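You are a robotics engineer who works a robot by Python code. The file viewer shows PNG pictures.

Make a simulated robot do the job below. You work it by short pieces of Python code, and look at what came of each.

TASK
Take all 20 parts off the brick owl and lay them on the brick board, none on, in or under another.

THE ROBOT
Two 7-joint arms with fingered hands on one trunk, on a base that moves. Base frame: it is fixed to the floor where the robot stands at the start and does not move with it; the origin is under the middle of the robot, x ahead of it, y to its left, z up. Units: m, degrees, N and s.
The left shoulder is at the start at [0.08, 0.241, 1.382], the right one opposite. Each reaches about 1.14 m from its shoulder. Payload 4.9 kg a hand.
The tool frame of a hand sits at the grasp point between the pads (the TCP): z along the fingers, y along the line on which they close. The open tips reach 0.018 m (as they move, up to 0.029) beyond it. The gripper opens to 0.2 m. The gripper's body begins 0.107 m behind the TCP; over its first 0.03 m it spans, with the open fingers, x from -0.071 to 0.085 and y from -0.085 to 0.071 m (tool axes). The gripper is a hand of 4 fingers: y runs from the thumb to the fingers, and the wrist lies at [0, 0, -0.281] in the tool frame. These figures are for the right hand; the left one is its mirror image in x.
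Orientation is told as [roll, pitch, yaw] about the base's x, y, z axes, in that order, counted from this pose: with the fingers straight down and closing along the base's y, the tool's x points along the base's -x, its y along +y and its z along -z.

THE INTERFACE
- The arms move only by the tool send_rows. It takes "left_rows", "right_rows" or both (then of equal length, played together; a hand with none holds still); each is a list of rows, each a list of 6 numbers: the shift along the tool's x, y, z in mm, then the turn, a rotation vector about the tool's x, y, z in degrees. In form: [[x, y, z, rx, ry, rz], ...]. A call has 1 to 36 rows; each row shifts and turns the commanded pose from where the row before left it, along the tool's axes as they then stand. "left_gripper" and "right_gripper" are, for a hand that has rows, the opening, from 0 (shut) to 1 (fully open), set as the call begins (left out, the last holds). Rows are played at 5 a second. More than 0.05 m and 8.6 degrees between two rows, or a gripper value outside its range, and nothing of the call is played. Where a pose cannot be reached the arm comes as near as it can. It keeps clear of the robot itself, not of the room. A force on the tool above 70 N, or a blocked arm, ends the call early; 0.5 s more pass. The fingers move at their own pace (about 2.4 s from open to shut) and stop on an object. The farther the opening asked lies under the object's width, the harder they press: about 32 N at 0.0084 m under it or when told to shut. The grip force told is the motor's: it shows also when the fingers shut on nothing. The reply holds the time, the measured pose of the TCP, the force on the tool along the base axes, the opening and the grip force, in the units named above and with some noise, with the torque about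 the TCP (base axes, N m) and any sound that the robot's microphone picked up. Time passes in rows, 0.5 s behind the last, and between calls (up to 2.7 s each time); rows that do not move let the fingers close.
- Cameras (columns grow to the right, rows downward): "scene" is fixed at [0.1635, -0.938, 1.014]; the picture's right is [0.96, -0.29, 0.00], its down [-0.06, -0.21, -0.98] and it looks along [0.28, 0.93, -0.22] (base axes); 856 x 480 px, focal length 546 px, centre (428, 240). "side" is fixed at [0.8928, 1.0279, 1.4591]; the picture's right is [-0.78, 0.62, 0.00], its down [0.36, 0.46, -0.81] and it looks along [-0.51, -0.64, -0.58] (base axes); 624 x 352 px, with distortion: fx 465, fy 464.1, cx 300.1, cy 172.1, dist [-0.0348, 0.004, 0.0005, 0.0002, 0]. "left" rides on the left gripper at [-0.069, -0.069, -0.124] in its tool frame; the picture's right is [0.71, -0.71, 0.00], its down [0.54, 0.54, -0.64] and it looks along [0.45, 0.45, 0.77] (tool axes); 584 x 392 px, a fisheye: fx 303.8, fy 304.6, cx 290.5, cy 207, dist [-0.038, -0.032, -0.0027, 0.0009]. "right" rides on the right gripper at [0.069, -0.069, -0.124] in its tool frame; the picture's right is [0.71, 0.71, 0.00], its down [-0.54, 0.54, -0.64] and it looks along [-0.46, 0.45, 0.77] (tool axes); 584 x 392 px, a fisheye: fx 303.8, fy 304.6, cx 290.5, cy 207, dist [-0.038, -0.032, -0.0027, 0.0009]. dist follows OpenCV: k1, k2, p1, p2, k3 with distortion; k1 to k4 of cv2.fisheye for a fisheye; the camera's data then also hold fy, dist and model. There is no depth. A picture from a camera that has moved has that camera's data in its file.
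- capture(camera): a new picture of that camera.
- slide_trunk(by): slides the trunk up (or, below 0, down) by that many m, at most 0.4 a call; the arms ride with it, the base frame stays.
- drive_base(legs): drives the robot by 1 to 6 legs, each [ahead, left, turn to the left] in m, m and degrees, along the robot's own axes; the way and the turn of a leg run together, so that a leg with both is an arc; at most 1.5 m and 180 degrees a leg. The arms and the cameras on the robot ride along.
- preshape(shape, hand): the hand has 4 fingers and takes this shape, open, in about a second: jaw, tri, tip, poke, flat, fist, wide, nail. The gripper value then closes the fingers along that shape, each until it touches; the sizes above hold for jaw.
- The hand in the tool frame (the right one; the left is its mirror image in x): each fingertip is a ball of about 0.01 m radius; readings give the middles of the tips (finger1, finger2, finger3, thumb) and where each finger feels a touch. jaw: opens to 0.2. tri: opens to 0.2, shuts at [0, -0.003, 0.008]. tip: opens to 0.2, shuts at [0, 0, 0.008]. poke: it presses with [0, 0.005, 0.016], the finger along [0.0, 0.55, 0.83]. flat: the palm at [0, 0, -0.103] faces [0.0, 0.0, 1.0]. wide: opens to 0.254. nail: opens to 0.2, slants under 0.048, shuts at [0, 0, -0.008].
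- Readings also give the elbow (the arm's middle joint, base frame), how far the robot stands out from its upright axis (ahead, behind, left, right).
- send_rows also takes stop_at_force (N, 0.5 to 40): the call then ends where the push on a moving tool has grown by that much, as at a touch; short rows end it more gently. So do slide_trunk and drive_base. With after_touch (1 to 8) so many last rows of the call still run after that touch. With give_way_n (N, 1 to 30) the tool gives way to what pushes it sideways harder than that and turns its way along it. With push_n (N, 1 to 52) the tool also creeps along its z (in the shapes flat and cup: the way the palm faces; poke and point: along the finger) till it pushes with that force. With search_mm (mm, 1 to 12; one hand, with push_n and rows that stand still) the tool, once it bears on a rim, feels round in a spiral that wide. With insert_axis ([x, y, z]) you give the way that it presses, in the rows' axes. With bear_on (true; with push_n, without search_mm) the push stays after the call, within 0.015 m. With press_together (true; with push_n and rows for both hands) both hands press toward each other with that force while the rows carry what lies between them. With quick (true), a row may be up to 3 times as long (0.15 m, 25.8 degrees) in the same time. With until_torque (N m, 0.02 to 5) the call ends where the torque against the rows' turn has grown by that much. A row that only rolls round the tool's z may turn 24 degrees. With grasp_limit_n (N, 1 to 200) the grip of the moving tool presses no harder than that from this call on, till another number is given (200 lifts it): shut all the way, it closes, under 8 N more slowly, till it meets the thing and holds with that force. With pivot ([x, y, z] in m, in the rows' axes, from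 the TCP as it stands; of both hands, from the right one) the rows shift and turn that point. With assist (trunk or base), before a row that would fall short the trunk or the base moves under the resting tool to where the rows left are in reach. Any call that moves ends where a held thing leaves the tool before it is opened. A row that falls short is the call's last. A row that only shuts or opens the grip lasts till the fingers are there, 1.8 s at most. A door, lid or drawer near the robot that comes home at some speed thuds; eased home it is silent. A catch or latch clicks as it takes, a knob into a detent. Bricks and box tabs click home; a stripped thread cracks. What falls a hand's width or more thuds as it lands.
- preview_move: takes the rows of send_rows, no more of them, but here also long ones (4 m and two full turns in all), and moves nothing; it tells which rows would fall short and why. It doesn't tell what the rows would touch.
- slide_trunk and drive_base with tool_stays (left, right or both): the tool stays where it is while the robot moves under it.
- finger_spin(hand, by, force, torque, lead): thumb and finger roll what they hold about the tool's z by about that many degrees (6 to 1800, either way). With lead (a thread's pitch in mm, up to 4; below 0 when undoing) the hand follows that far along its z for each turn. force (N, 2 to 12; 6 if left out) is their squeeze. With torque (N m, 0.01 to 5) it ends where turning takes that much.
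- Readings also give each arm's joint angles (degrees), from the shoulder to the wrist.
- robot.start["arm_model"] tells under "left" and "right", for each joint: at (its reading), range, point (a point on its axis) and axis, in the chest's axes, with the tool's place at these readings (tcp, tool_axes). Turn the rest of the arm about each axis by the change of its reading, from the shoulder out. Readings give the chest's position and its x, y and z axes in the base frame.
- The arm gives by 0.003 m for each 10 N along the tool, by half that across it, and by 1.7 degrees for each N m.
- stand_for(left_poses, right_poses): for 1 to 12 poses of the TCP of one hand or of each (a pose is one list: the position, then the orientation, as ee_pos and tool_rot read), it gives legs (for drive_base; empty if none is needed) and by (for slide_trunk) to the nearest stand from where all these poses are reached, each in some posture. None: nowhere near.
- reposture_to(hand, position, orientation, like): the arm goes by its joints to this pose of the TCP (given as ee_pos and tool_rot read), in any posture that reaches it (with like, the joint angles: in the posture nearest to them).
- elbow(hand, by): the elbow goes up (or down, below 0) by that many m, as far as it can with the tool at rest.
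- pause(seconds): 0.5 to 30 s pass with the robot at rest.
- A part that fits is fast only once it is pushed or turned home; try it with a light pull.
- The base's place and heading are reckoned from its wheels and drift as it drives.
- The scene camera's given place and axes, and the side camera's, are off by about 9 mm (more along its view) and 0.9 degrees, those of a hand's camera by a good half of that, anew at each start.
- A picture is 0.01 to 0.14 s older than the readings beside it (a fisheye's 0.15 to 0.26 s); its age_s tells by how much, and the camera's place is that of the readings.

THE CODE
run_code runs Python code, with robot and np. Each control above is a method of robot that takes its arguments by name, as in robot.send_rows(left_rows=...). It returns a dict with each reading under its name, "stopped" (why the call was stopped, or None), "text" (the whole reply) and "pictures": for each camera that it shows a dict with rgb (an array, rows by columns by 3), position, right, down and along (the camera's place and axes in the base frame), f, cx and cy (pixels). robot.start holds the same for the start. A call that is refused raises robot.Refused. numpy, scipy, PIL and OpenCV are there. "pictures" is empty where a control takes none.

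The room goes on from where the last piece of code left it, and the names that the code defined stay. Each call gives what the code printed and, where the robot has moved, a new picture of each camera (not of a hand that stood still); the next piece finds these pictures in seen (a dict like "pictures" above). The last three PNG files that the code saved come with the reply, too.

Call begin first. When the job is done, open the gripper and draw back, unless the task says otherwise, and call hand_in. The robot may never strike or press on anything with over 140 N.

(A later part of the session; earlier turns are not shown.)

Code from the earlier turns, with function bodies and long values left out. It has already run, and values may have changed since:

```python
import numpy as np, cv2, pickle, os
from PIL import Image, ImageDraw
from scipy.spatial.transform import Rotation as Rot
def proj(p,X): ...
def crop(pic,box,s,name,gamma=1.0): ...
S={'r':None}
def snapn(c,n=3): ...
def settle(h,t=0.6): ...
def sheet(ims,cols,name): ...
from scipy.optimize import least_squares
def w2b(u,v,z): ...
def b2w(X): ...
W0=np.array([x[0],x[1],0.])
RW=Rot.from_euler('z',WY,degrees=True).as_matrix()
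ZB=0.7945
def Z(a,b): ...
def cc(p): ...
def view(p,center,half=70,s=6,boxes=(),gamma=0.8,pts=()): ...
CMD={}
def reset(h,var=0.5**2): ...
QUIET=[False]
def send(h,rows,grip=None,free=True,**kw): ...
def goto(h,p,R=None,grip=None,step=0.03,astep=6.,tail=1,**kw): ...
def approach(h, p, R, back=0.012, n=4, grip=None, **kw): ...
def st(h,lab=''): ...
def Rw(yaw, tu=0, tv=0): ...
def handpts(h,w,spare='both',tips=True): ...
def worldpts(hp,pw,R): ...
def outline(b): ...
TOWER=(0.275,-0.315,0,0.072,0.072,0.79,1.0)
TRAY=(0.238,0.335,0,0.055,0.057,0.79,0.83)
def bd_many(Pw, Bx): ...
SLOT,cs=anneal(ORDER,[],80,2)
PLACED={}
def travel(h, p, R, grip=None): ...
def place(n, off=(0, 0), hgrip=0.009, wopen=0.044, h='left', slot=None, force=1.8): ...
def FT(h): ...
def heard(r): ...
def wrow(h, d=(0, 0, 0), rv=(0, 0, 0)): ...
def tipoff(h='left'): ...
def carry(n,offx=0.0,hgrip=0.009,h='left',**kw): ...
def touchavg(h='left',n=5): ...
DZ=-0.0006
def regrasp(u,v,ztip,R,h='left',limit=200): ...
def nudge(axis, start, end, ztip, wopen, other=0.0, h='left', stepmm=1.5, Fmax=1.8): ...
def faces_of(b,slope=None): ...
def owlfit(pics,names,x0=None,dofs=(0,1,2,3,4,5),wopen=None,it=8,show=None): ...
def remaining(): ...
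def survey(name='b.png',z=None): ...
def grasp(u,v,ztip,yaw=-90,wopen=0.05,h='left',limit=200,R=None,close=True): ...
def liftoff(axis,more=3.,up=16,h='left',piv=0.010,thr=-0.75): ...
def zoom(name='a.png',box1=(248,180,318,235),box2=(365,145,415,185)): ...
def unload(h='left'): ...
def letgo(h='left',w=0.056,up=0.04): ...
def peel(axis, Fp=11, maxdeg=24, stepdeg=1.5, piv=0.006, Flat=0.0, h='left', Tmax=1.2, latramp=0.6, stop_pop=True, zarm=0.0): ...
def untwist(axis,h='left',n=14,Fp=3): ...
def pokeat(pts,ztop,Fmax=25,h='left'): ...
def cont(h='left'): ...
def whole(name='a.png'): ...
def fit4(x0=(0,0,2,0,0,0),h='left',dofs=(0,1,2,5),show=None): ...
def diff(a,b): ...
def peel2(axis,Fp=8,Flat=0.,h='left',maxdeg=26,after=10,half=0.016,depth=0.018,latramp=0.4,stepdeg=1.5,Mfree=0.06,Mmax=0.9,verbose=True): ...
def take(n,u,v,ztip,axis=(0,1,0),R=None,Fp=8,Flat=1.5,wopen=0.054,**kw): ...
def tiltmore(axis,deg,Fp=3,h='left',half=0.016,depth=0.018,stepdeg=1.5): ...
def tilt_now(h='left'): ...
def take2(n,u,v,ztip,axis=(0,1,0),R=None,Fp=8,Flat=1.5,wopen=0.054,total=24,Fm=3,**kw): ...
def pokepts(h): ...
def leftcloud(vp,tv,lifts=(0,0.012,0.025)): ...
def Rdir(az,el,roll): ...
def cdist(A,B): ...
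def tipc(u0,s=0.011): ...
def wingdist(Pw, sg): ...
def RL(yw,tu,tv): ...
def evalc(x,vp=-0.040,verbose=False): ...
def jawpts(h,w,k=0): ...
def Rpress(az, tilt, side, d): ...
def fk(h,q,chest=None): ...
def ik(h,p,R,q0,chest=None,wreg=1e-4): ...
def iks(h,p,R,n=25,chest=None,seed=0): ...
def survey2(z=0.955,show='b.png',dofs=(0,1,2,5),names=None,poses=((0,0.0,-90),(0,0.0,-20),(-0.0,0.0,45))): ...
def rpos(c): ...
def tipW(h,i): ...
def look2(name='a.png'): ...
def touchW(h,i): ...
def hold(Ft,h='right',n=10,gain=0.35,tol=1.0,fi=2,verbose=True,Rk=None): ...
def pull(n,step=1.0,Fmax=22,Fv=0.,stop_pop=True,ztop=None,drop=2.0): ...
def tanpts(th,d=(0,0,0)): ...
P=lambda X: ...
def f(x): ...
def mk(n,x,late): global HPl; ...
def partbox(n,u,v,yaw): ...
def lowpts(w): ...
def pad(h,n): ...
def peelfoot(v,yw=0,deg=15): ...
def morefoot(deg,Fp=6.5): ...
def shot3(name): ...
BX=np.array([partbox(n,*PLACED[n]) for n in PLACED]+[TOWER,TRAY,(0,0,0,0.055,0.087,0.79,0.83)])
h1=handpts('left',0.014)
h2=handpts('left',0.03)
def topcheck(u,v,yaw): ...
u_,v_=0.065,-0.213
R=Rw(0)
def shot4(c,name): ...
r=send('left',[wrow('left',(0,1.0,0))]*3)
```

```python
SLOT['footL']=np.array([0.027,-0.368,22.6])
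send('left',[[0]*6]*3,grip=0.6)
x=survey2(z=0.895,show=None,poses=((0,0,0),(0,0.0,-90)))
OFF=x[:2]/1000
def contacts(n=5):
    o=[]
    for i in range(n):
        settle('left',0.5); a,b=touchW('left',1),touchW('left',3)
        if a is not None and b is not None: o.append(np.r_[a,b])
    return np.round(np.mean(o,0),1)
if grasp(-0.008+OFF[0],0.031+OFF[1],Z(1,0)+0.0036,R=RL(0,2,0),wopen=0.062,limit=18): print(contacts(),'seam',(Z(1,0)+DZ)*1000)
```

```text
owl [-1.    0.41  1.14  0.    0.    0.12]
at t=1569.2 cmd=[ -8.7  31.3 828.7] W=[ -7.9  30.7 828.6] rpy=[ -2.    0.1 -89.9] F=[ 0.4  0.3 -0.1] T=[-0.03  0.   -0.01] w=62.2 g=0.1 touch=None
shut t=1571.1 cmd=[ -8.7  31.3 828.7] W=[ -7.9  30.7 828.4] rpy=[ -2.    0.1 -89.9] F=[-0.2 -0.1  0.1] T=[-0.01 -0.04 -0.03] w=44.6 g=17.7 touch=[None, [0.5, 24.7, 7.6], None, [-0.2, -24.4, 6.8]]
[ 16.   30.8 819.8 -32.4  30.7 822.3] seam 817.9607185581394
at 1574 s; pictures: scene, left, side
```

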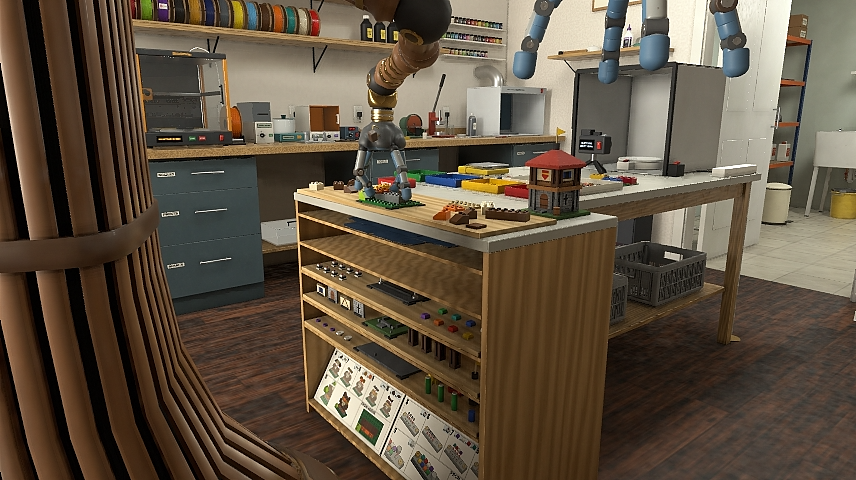

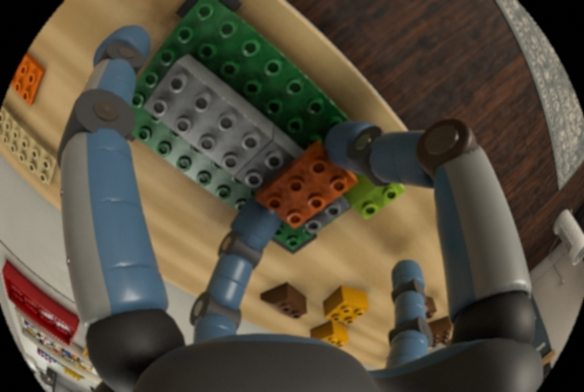

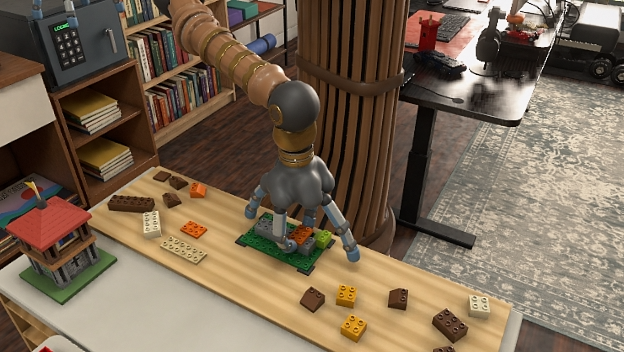

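```python
def morefoot(deg,Fp=3.5,Mmax=0.22,Flat=1.0):
    QUIET[0]=True; w0=S['r']['left_grip_width']; ok=True
    for i in range(int(round(deg/1.5))):
        F,T=FT('left'); c=CMD['left']; pv=c['R'].T@(w2b(-0.016+OFF[0],b2w(c['p'])[1],Z(1,0)+DZ-0.3e-3*F[2])-c['p'])
        r=send('left',[wrow('left',(np.clip((F[0]+Flat)*0.2,-.7,.7),np.clip(F[1]*0.1,-.4,.4),np.clip((F[2]-Fp)*0.2,-.7,.7)),(0,-1.5,0))]+[[0]*6]*3,free=False,pivot=[float(x) for x in pv])
        F,T=FT('left'); M=T[1]-F[2]*0.008+F[0]*0.0105
        print('  %.1f'%tilt_now(),np.round(F,1),'M %.2f'%M,'w %.1f'%(r['left_grip_width']*1000),touchW('left',1),touchW('left',3),heard(r),r['stopped'] or '')
        if r['stopped'] or r['left_grip_width']<w0-0.002 or M>Mmax: ok=False; break
    QUIET[0]=False; return ok
print(morefoot(10.5)); whole('b.png')
```

```text
0.5 [-0.  -0.2  0.1] M 0.01 w 44.6 [ 14.4  32.  820.8] [-33.   31.2 820.8] [] 
  1.0 [-0.9  0.3  0.4] M 0.03 w 44.6 [ 14.5  31.5 821.8] [-33.3  30.4 821.6] ['heard: click'] 
  2.5 [-1.3  1.3  0.8] M 0.09 w 44.6 [ 15.4  32.2 821. ] [-32.7  31.7 819.5] [] 
  4.0 [-1.7  0.7  2.5] M 0.17 w 44.8 [ 15.3  30.8 821.6] [-32.8  31.3 819.1] ['heard: pop'] 
  5.5 [-1.2 -0.6  2.9] M 0.14 w 45.2 [ 15.4  32.1 823. ] [-31.   31.6 818.1] [] 
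  7.0 [-1.  -0.7  2.4] M 0.16 w 45.5 [ 15.7  32.1 824. ] [-31.8  31.2 818.3] [] 
  8.5 [-2.3 -0.6  2.7] M 0.12 w 45.6 [ 14.4  32.3 824.5] [-32.3  31.2 817.4] [] 
True
at 1580 s; pictures: scene, left, side, b.png
```

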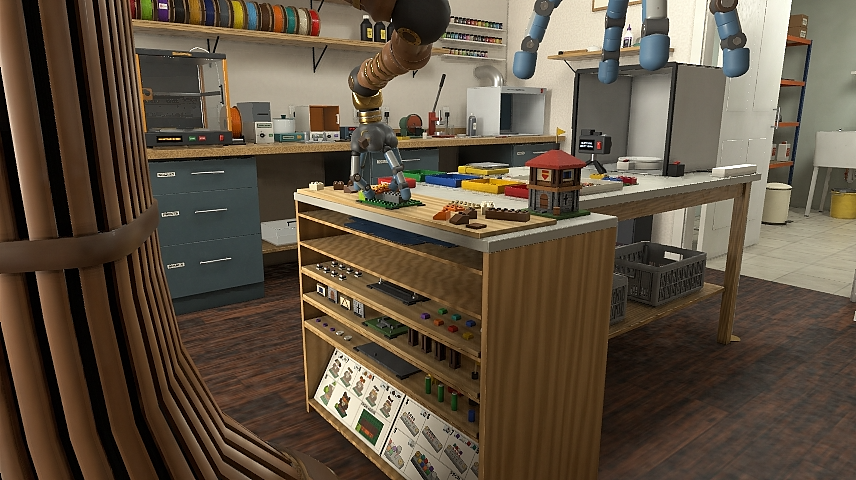

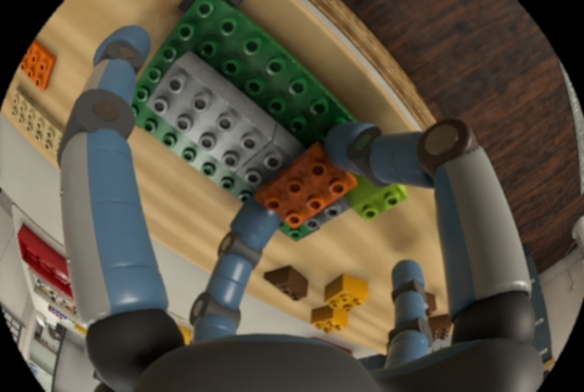

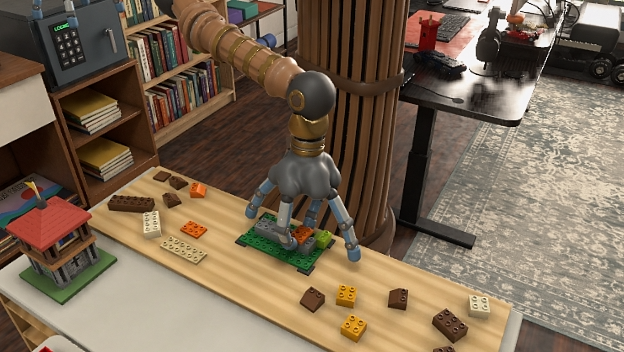

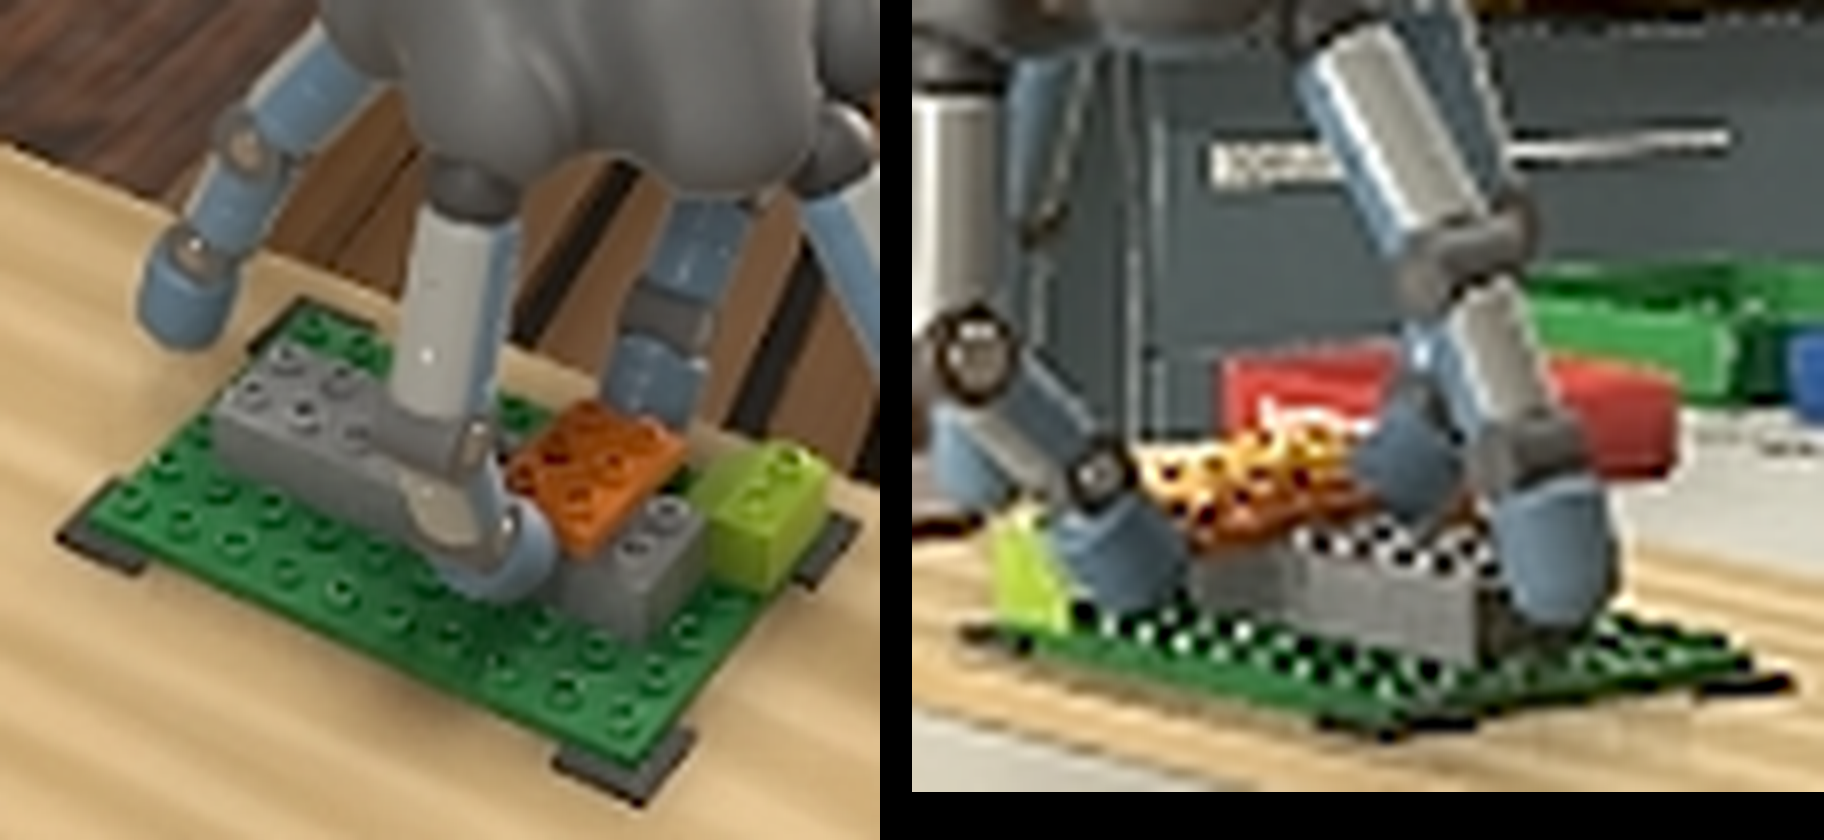

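```python
QUIET[0]=True
for i in range(2): r=send('left',[wrow('left',(0,0,-0.9))]+[[0]*6]*3,free=False); print(np.round(FT('left')[0],1),touchW('left',1),touchW('left',3),heard(r))
print(morefoot(7.5,Fp=5,Flat=1.0)); whole('b.png')
```

```text
[-3.1  0.2  4.6] [ 15.5  30.8 823.4] [-32.9  31.4 816.8] []
[-0.6  0.2  4.4] [ 15.3  32.  823.5] [-31.8  32.2 815.8] []
  10.0 [-0.7 -1.2  3.5] M 0.05 w 45.4 [ 15.3  31.9 824.3] [-30.6  31.9 816.8] [] 
  11.5 [ 0.5 -1.   5.3] M 0.05 w 45.4 [ 14.3  32.8 824.4] [-30.3  31.9 815.1] [] 
  13.0 [ 0.5 -1.7  4.4] M 0.03 w 44.9 [ 15.5  32.6 825.7] [-31.2  32.4 813.5] [] 
  14.5 [ 0.3 -0.   3.8] M 0.02 w 44.6 [ 14.9  31.8 826.9] [-31.1  32.8 813.5] [] 
  16.0 [-0.9  0.6  3.4] M 0.08 w 44.6 [ 14.3  31.7 826.9] [-31.8  32.1 813.1] [] 
True
at 1586 s; pictures: scene, left, side, b.png
```

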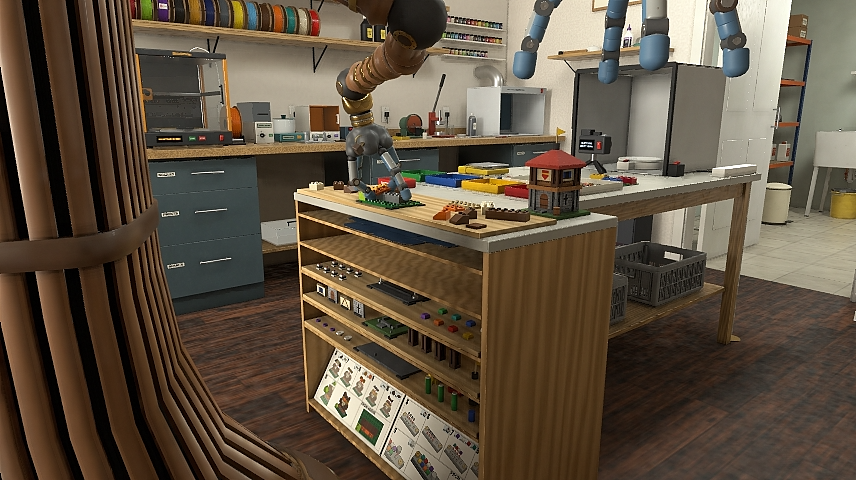

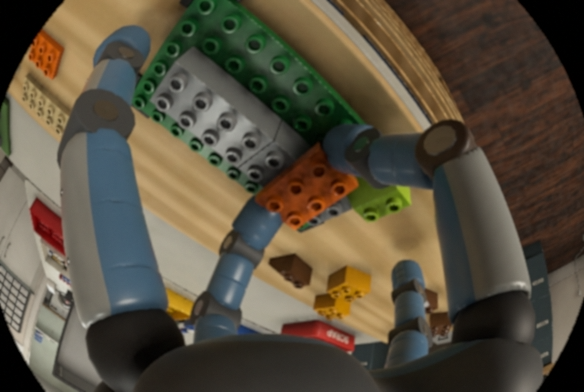

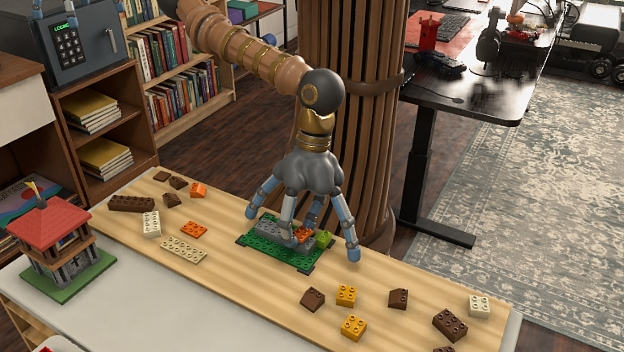

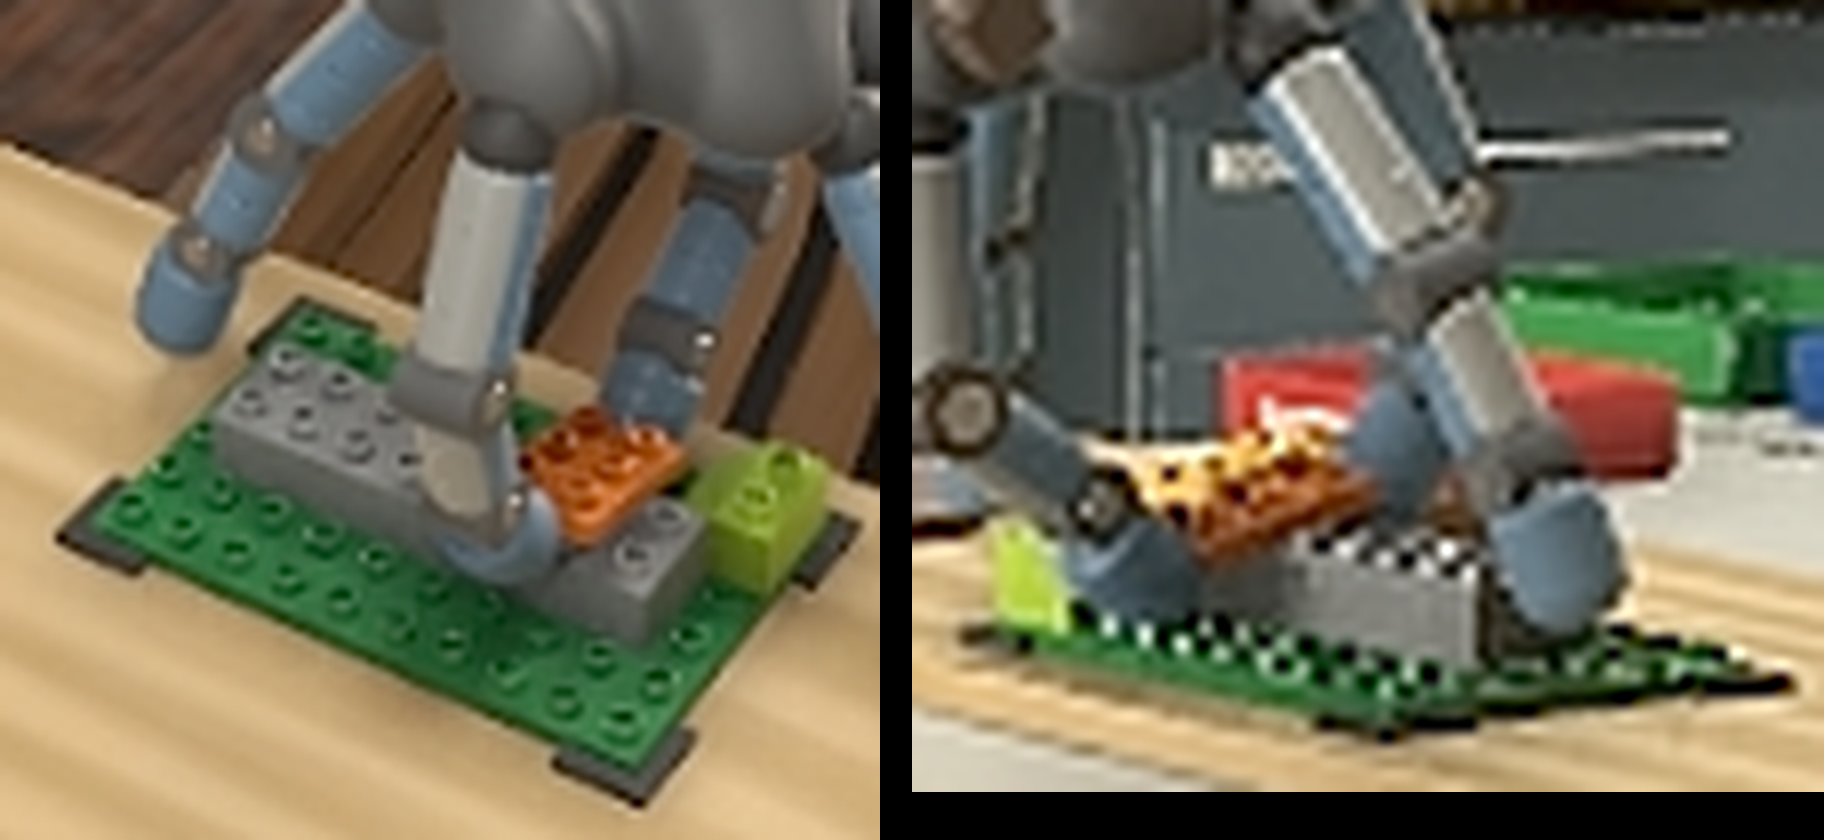

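```python
QUIET[0]=True
r=send('left',[wrow('left',(0,0,0.7))]*2+[[0]*6]*2,grip=0.0,grasp_limit_n=9,free=False); st('left',str(heard(r)))
r=send('left',[[0]*6]*3,grip=0.060/0.2,free=False); st('left',str(heard(r))); QUIET[0]=False
reset('left'); goto('left',CMD['left']['p']-CMD['left']['R'][:,2]*0.02,step=0.005); settle('left',0.6)
q=snapn('left',3); s2=snapn('scene',4); s1=snapn('side',4)
def footpts(th,d=(0,0,0)):
    Rm=Rot.from_rotvec([0,-th,0],degrees=True).as_matrix(); Hh=np.array([-0.016,0.032,Z(1,0)+DZ])
    f=lambda P:(np.array(P,float)@Rm.T+Hh+d)
    return f([[a,b,.0064] for a,b in((-.016,-.016),(.032,-.016),(.032,.016),(-.016,.016))]),f([[a,b,.0064+.004] for a in(-.008,.008,.024) for b in(-.008,.008)])
im=view(q,w2b(-0.008,0.032,0.83),60,7); x0,y0,s=im.info['o']; d=ImageDraw.Draw(im); top,studs=footpts(16,np.r_[OFF,0])
P=lambda X:[((a+.5-x0)*s,(b+.5-y0)*s) for a,b in proj(cc(q),W0+np.array(X)@RW.T)]
d.line(P(list(top)+[top[0]]),fill=(0,255,255))
for a,b in P(studs): d.ellipse((a-2,b-2,a+2,b+2),fill=(0,255,255))
sheet([im,crop(s2,(357,165,427,215),12,None)],2,'d1.png')
```

```text
[] t=1587.5 cmd=[-10.4  31.  826.8] W=[ -9.8  31.3 826.4] rpy=[ 15.7  -0.3 -89.6] F=[0.9 0.6 0.4] T=[ 0.02 -0.02 -0.04] w=43.3 g=9.6 touch=[None, [1.0, 23.2, 5.9], None, [-0.3, -25.1, 6.2]]
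[] t=1589.4 cmd=[-10.4  31.  826.8] W=[ -8.8  30.6 830.8] rpy=[ 15.7  -0.3 -89.5] F=[1.9 0.2 5. ] T=[-0.02  0.34  0.04] w=60.7 g=0.0 touch=[None, None, None, [-3.2, -39.4, 17.7]]
at 1591 s; pictures: scene, left, side, d1.png
```

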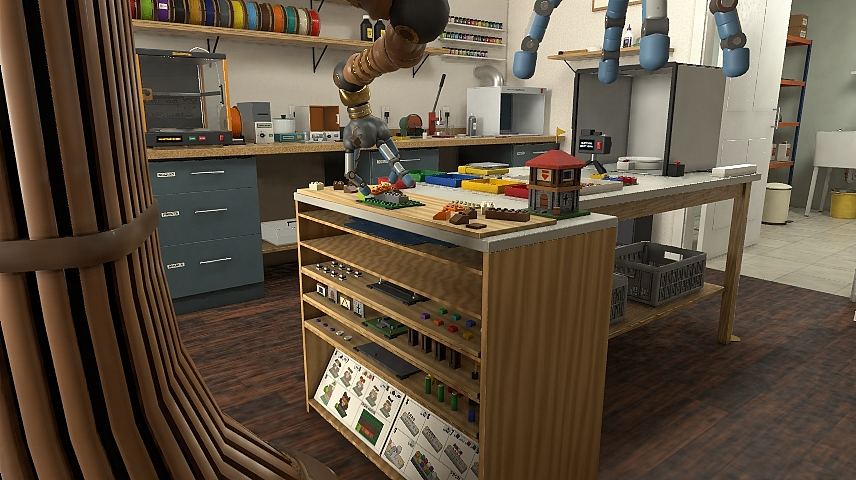

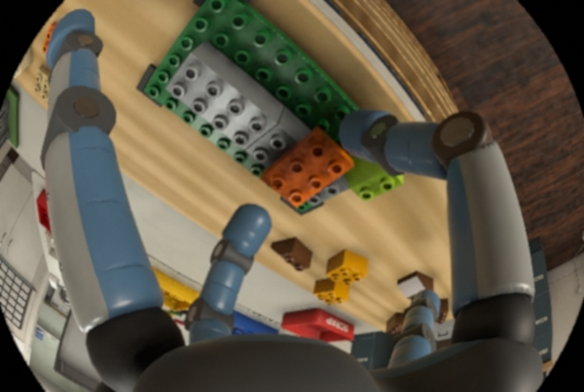

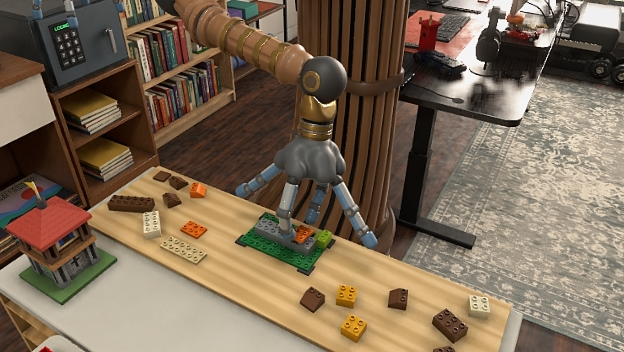

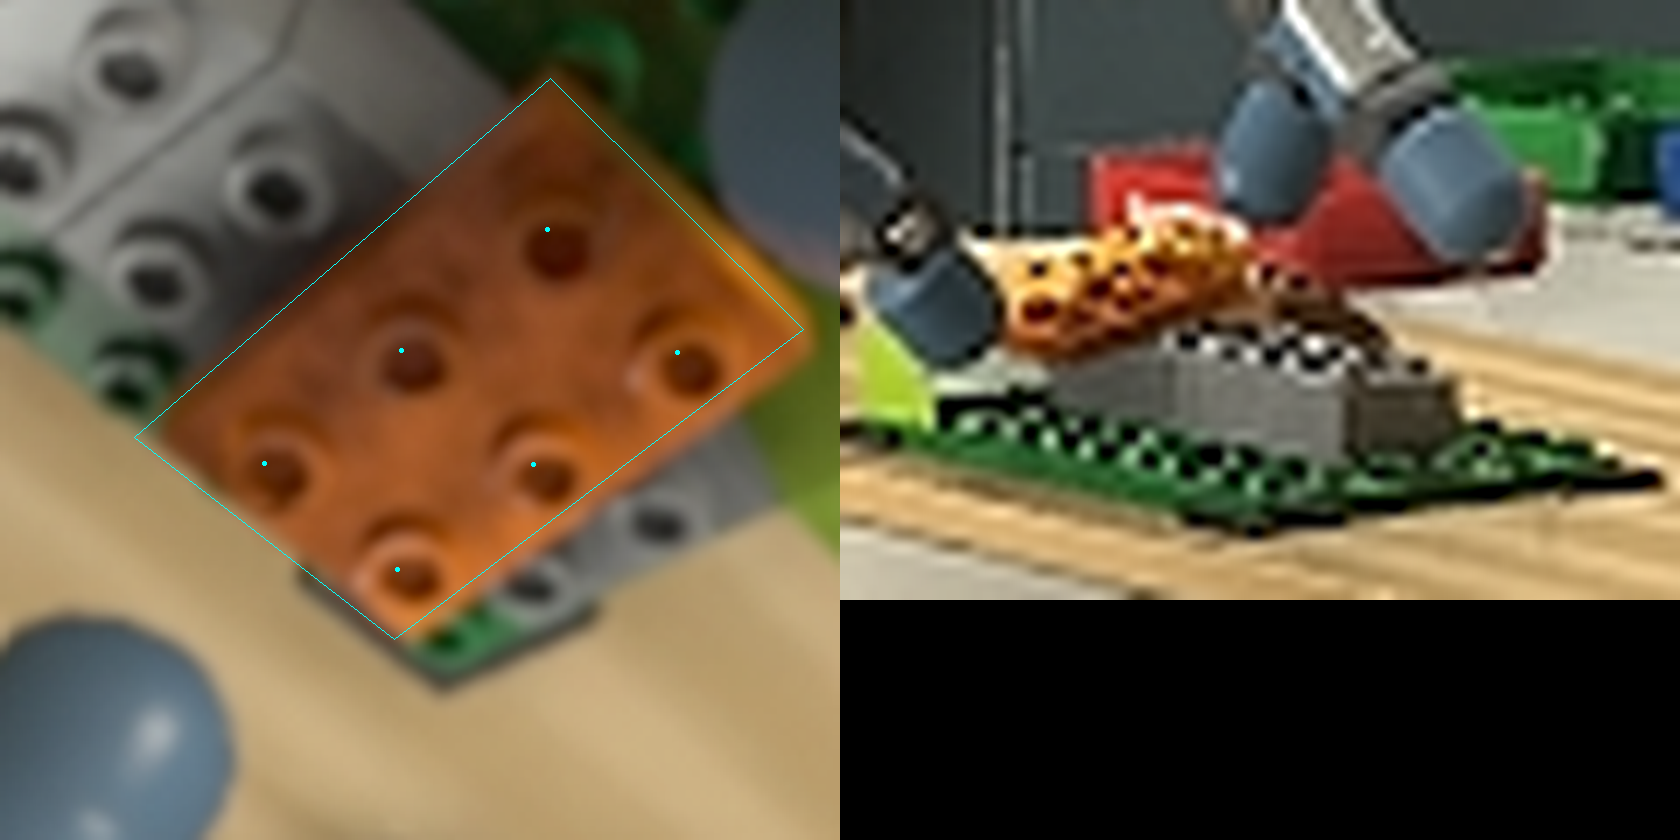

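```python
px=np.array([(555,248),(690,368),(412,365),(540,477),(277,475),(412,580)],float)/s+[x0-.5,y0-.5]
def f(x): return np.r_[(proj(cc(q),W0+footpts(x[0],x[1:]/1000)[1]@RW.T)-px).ravel(),x[3]*0.5]
sol=least_squares(f,[16,0,0,0]); print(sol.x,np.abs(sol.fun).max())
th=sol.x[0]; Rm=Rot.from_rotvec([0,-th,0],degrees=True).as_matrix(); Hh=np.array([-0.016+sol.x[1]/1000,0.032+sol.x[2]/1000,Z(1,0)+DZ])
mid=Hh+Rm@[0.008,0,0.0032]; Rt=RL(0,-(th-2),0); pt=w2b(*mid)-Rt[:,2]*0.008; print(mid,b2w(pt))
send('left',[[0]*6]*2,grip=0.056/0.2)
r=approach('left',pt,Rt,back=0.016,n=4,stop_at_force=3); settle('left',0.5); st('left','at')
send('left',[[0]*6]*3,grip=0.0,grasp_limit_n=14,free=False); st('left','shut'); cs=contacts(4); print(cs,[np.round((Rm.T@(c/1000-Hh))*1000,1) for c in (cs[:3],cs[3:])])
```

```text
[15.0827 -0.5837  2.2577 -0.1855] 0.6281509500468587
[-0.0097  0.0343  0.8231] [-0.0115  0.0343  0.8309]
at t=1596.0 cmd=[-11.4  34.4 830.9] W=[-10.9  35.2 831.1] rpy=[ 13.   0. -90.] F=[ 0.1 -0.2 -0.3] T=[-0.03  0.01 -0.02] w=56.9 g=0.1 touch=None
shut t=1597.9 cmd=[-11.4  34.4 830.9] W=[-10.8  35.1 830.9] rpy=[ 13.   0. -90.] F=[ 0.1 -0.1  0.3] T=[0.   0.01 0.03] w=44.4 g=14.0 touch=[None, [0.3, 24.4, 8.5], None, [-0.5, -24.5, 7.6]]
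[ 14.4  35.1 828.7 -32.8  35.2 818.8] [array([32.7,  0.8,  2.3]), array([-15.4,   0.9,   5. ])]
at 1600 s; pictures: scene, left, side
```

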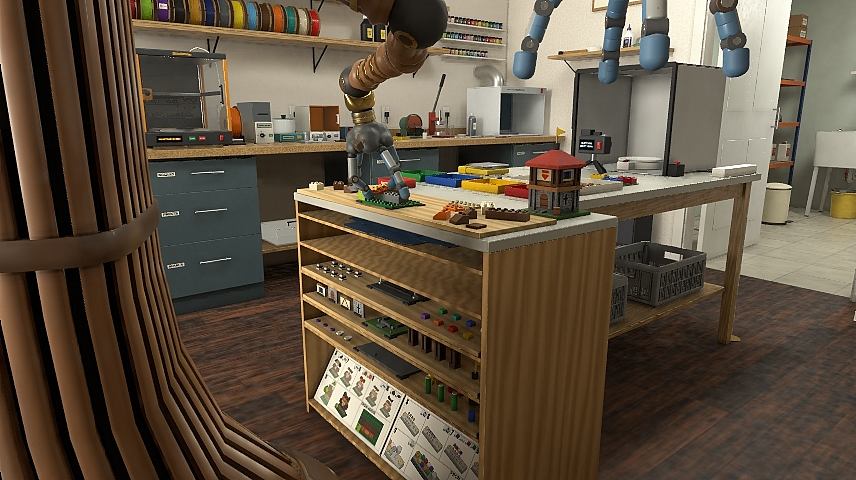

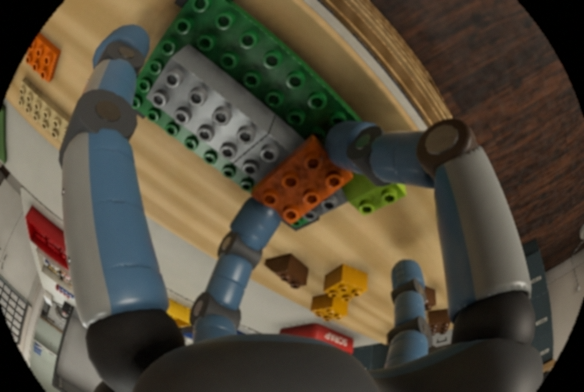

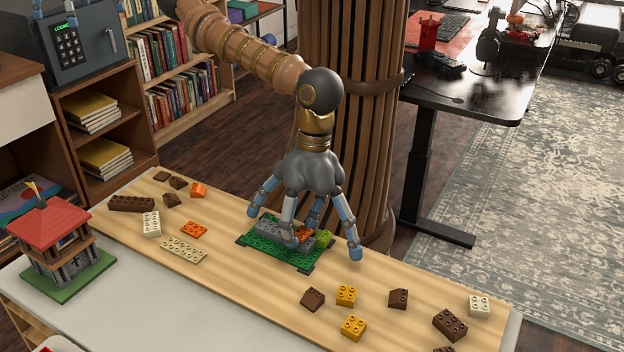

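```python
print(morefoot(13.5,Fp=2.0,Flat=0.5,Mmax=0.16))
QUIET[0]=True
for i in range(4): r=send('left',[wrow('left',(0,0,1.3))]+[[0]*6]*3,free=False); print(np.round(FT('left')[0],1),heard(r))
QUIET[0]=False; st('left'); whole('b.png')
```

```text
14.6 [ 0.7 -0.   1.5] M -0.02 w 44.4 [ 12.   36.  827.7] [-34.6  35.7 816.2] [] 
  16.1 [1.1 0.2 0.3] M -0.01 w 44.3 [ 12.5  34.5 829.4] [-33.   35.1 815.7] [] 
  17.6 [ 0.6 -0.5 -0.1] M 0.00 w 44.3 [ 11.5  35.7 829.3] [-33.1  35.7 814.6] [] 
  19.1 [-0.1 -0.   0.5] M 0.01 w 44.3 [ 12.1  35.8 830.6] [-33.   35.3 814.8] [] 
  20.6 [0.7 0.3 0.8] M -0.01 w 43.7 [ 11.9  35.4 830. ] [-33.1  35.5 813.4] [] 
  22.1 [-0.1  0.   0.2] M 0.02 w 41.9 [ 12.6  35.4 832.5] [-30.9  36.1 814. ] [] 
False
[-0.1  0.1 -0. ] []
[ 0.   0.  -0.1] []
[ 0.2  0.3 -0.1] []
[-0.2 -0.2  0. ] []
 t=1609.0 cmd=[-12.2  34.4 835.1] W=[-12.3  34.8 834.2] rpy=[ 22.    0.1 -90.4] F=[-0.2 -0.2  0. ] T=[-0.04  0.05  0.01] w=40.7 g=14.1 touch=[None, [0.2, 24.2, 6.2], None, [-0.1, -23.2, 6.4]]
at 1609 s; pictures: scene, left, side, b.png
```

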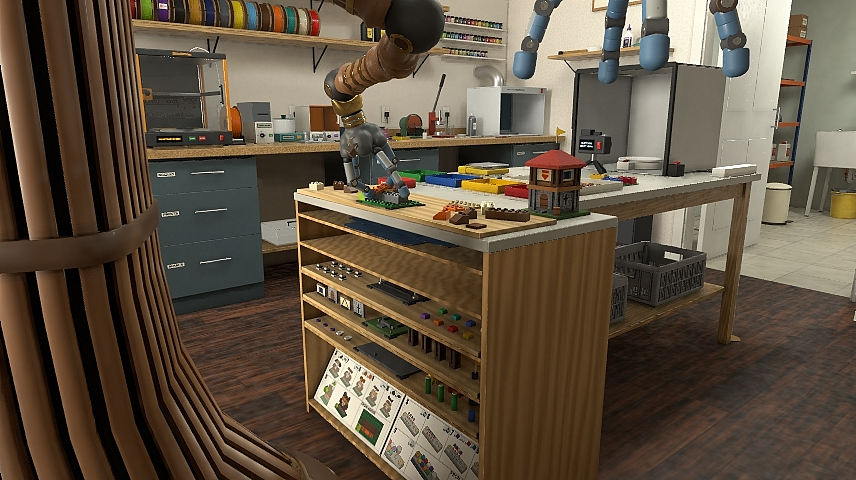

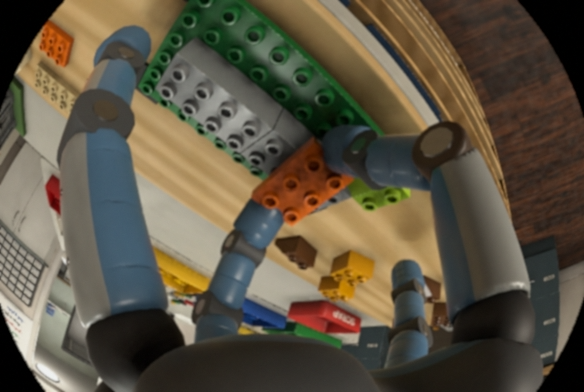

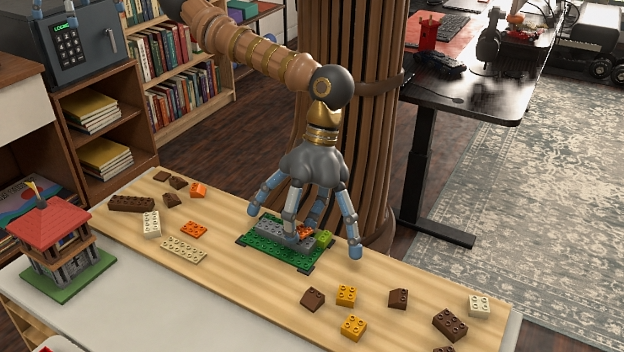

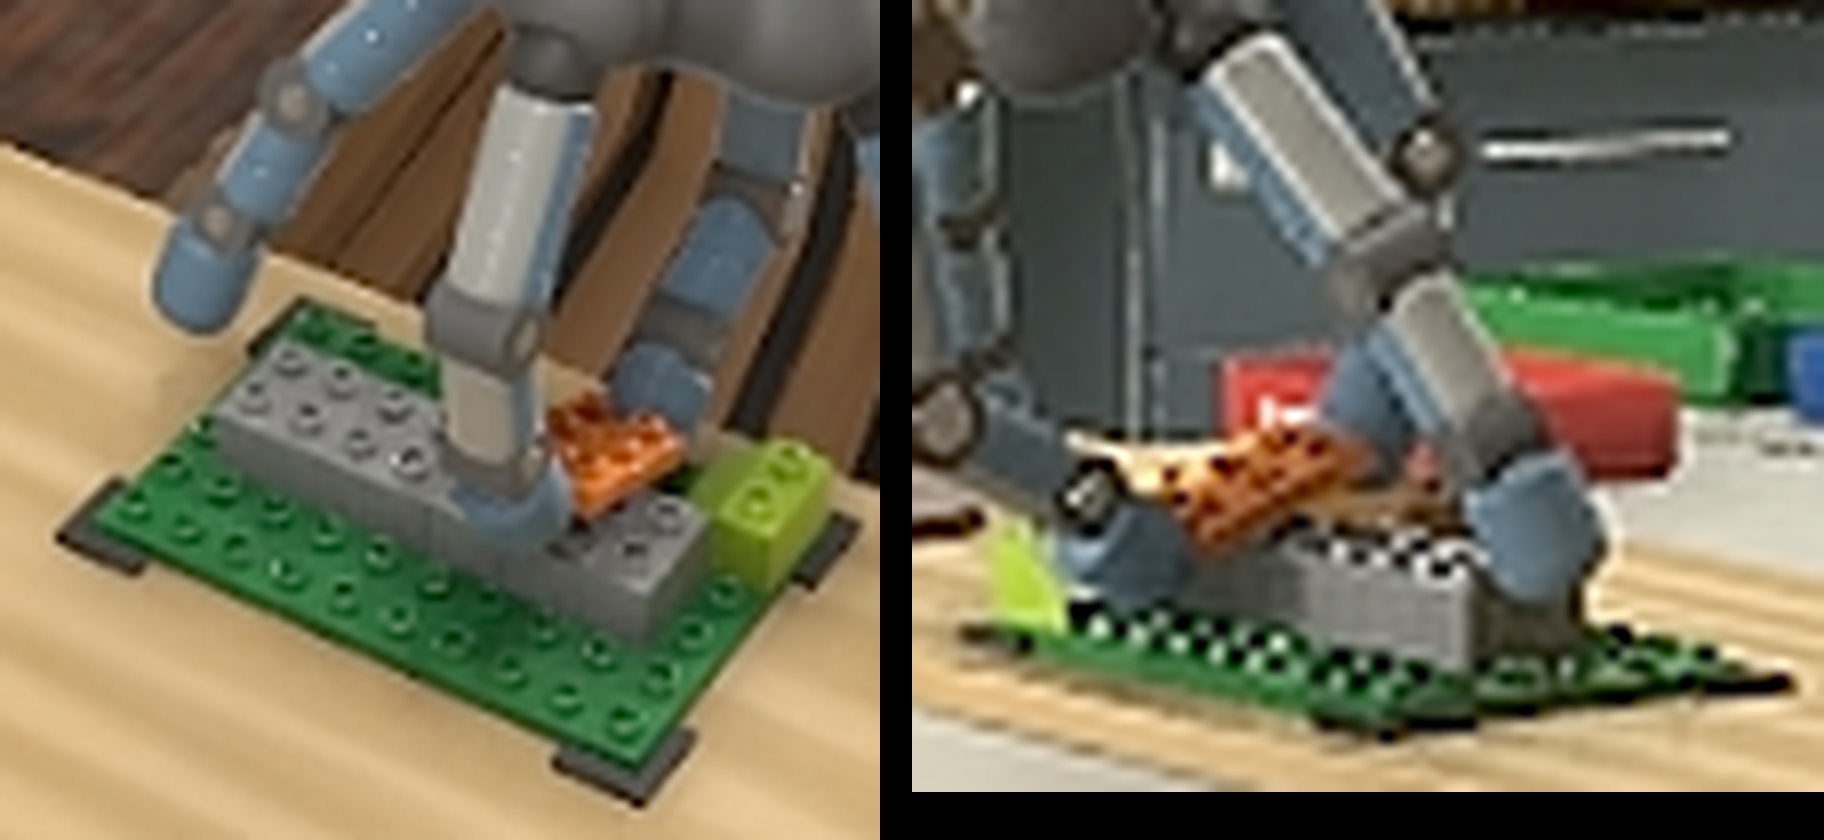

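```python
r=send('left',[[0]*6]*2,grip=0.0,grasp_limit_n=6,free=False); st('left',str(heard(r)))
q0=snapn('left',2)
for i in range(3): settle('left',1.0); print(S['r']['left_grip_width'],S['r']['left_touch'],np.round(np.array(S['r']['left_fingertips'])[[1,3]]*1000,1).ravel())
q=snapn('left',2)
sheet([crop(q0,(230,110,390,260),5,None),crop(q,(230,110,390,260),5,None)],2,'d2.png')
```

```text
[] t=1609.9 cmd=[-12.2  34.4 835.1] W=[-12.3  34.8 834.1] rpy=[ 22.    0.1 -90.4] F=[-0.2  0.1 -0.1] T=[ 0.01  0.02 -0.02] w=41.2 g=6.8 touch=[None, [0.1, 23.7, 7.4], None, [0.0, -22.4, 6.9]]
0.0406 [None, [-0.0002, 0.0246, 0.008], None, [-0.0003, -0.0225, 0.0072]] [ -0.3  28.9   7.7  -0.3 -27.6   6.8]
0.0406 [None, [0.0, 0.026, 0.0071], None, [0.0002, -0.0226, 0.0072]] [ -0.3  28.9   7.7  -0.3 -27.6   6.8]
0.0406 [None, [-0.0002, 0.0249, 0.0072], None, [0.0001, -0.023, 0.0066]] [ -0.3  28.9   7.7  -0.3 -27.6   6.8]
at 1613 s; pictures: scene, side, d2.png
```

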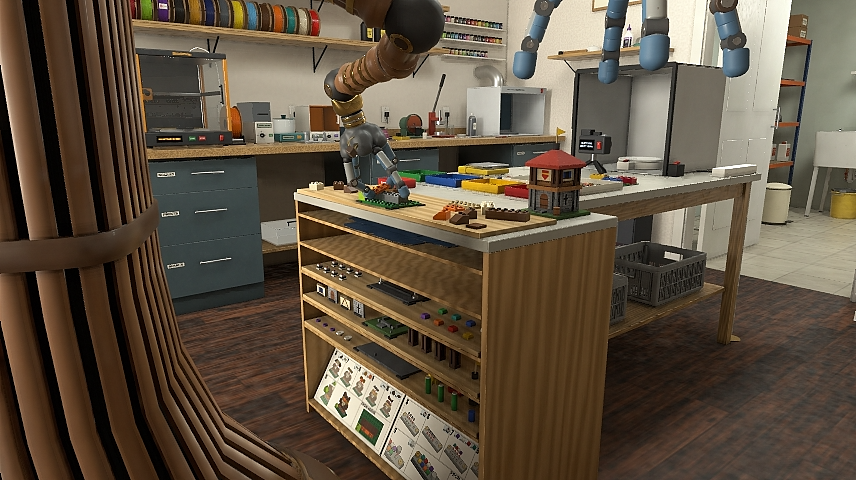

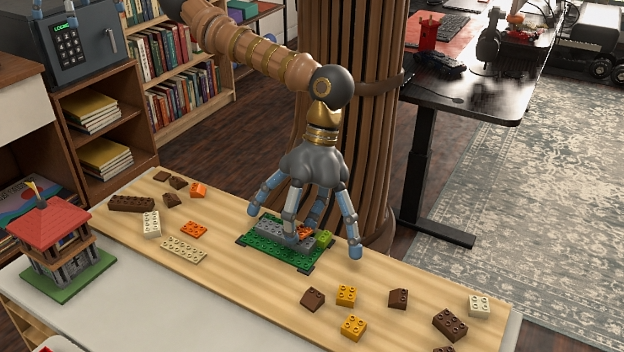

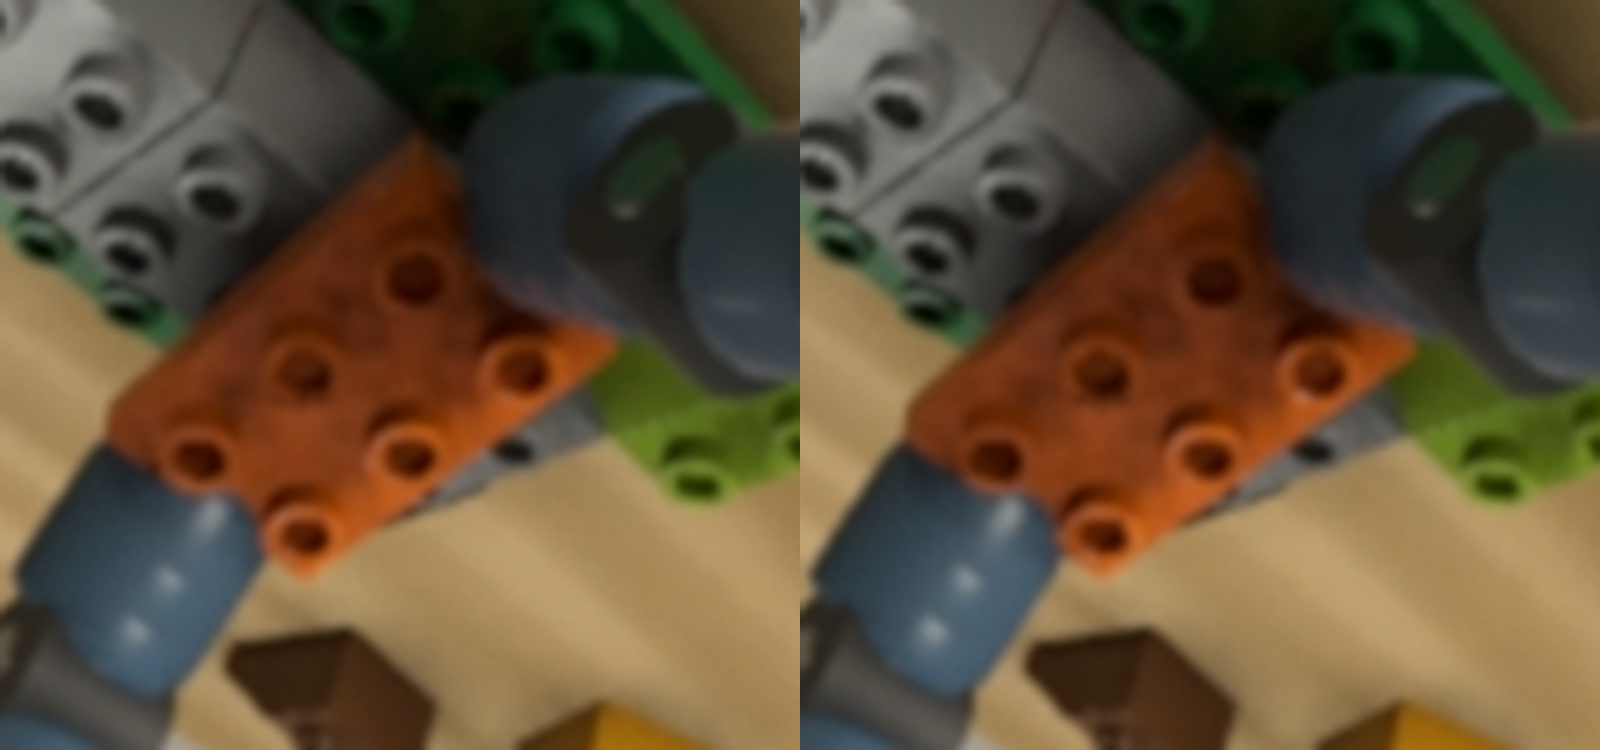

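```python
goto('left',CMD['left']['p']+RW@[0.01,0,0.03],step=0.004); goto('left',w2b(0.02,0.03,0.895),Rw(-90),step=0.008,astep=3); st('left')
ok=place('footL',off=(0,tipoff('left')),hgrip=0.003,wopen=0.058); print(ok); S['pim'].resize((600,600)).save('a.png')
```

```text
t=1616.9 cmd=[ 19.9  29.7 895. ] W=[ 19.8  29.3 894.9] rpy=[  0.    0.1 -90.4] F=[ 0.5 -0.1  0.1] T=[ 0.01  0.02 -0.02] w=39.3 g=5.5 touch=[None, [-0.4, 24.1, 8.5], None, [0.2, -23.2, 6.6]]
down True t=1626.9 cmd=[  26.5 -367.1  811. ] W=[  26.5 -367.1  811. ] rpy=[ 0.   0.1 22.5] F=[ 0.8 -0.1 -0.1] T=[ 0.03 -0.02  0.  ] w=39.6 g=5.5 touch=[None, [-0.5, 23.1, 7.3], None, [0.1, -23.3, 7.8]]
open t=1628.5 cmd=[  26.5 -367.1  811. ] W=[  26.4 -367.1  811.1] rpy=[ 0.   0.1 22.5] F=[-0.1  0.1  0.3] T=[0.02 0.   0.01] w=58.8 g=0.0 touch=None
True
at 1631 s; pictures: scene, left, side, a.png
```

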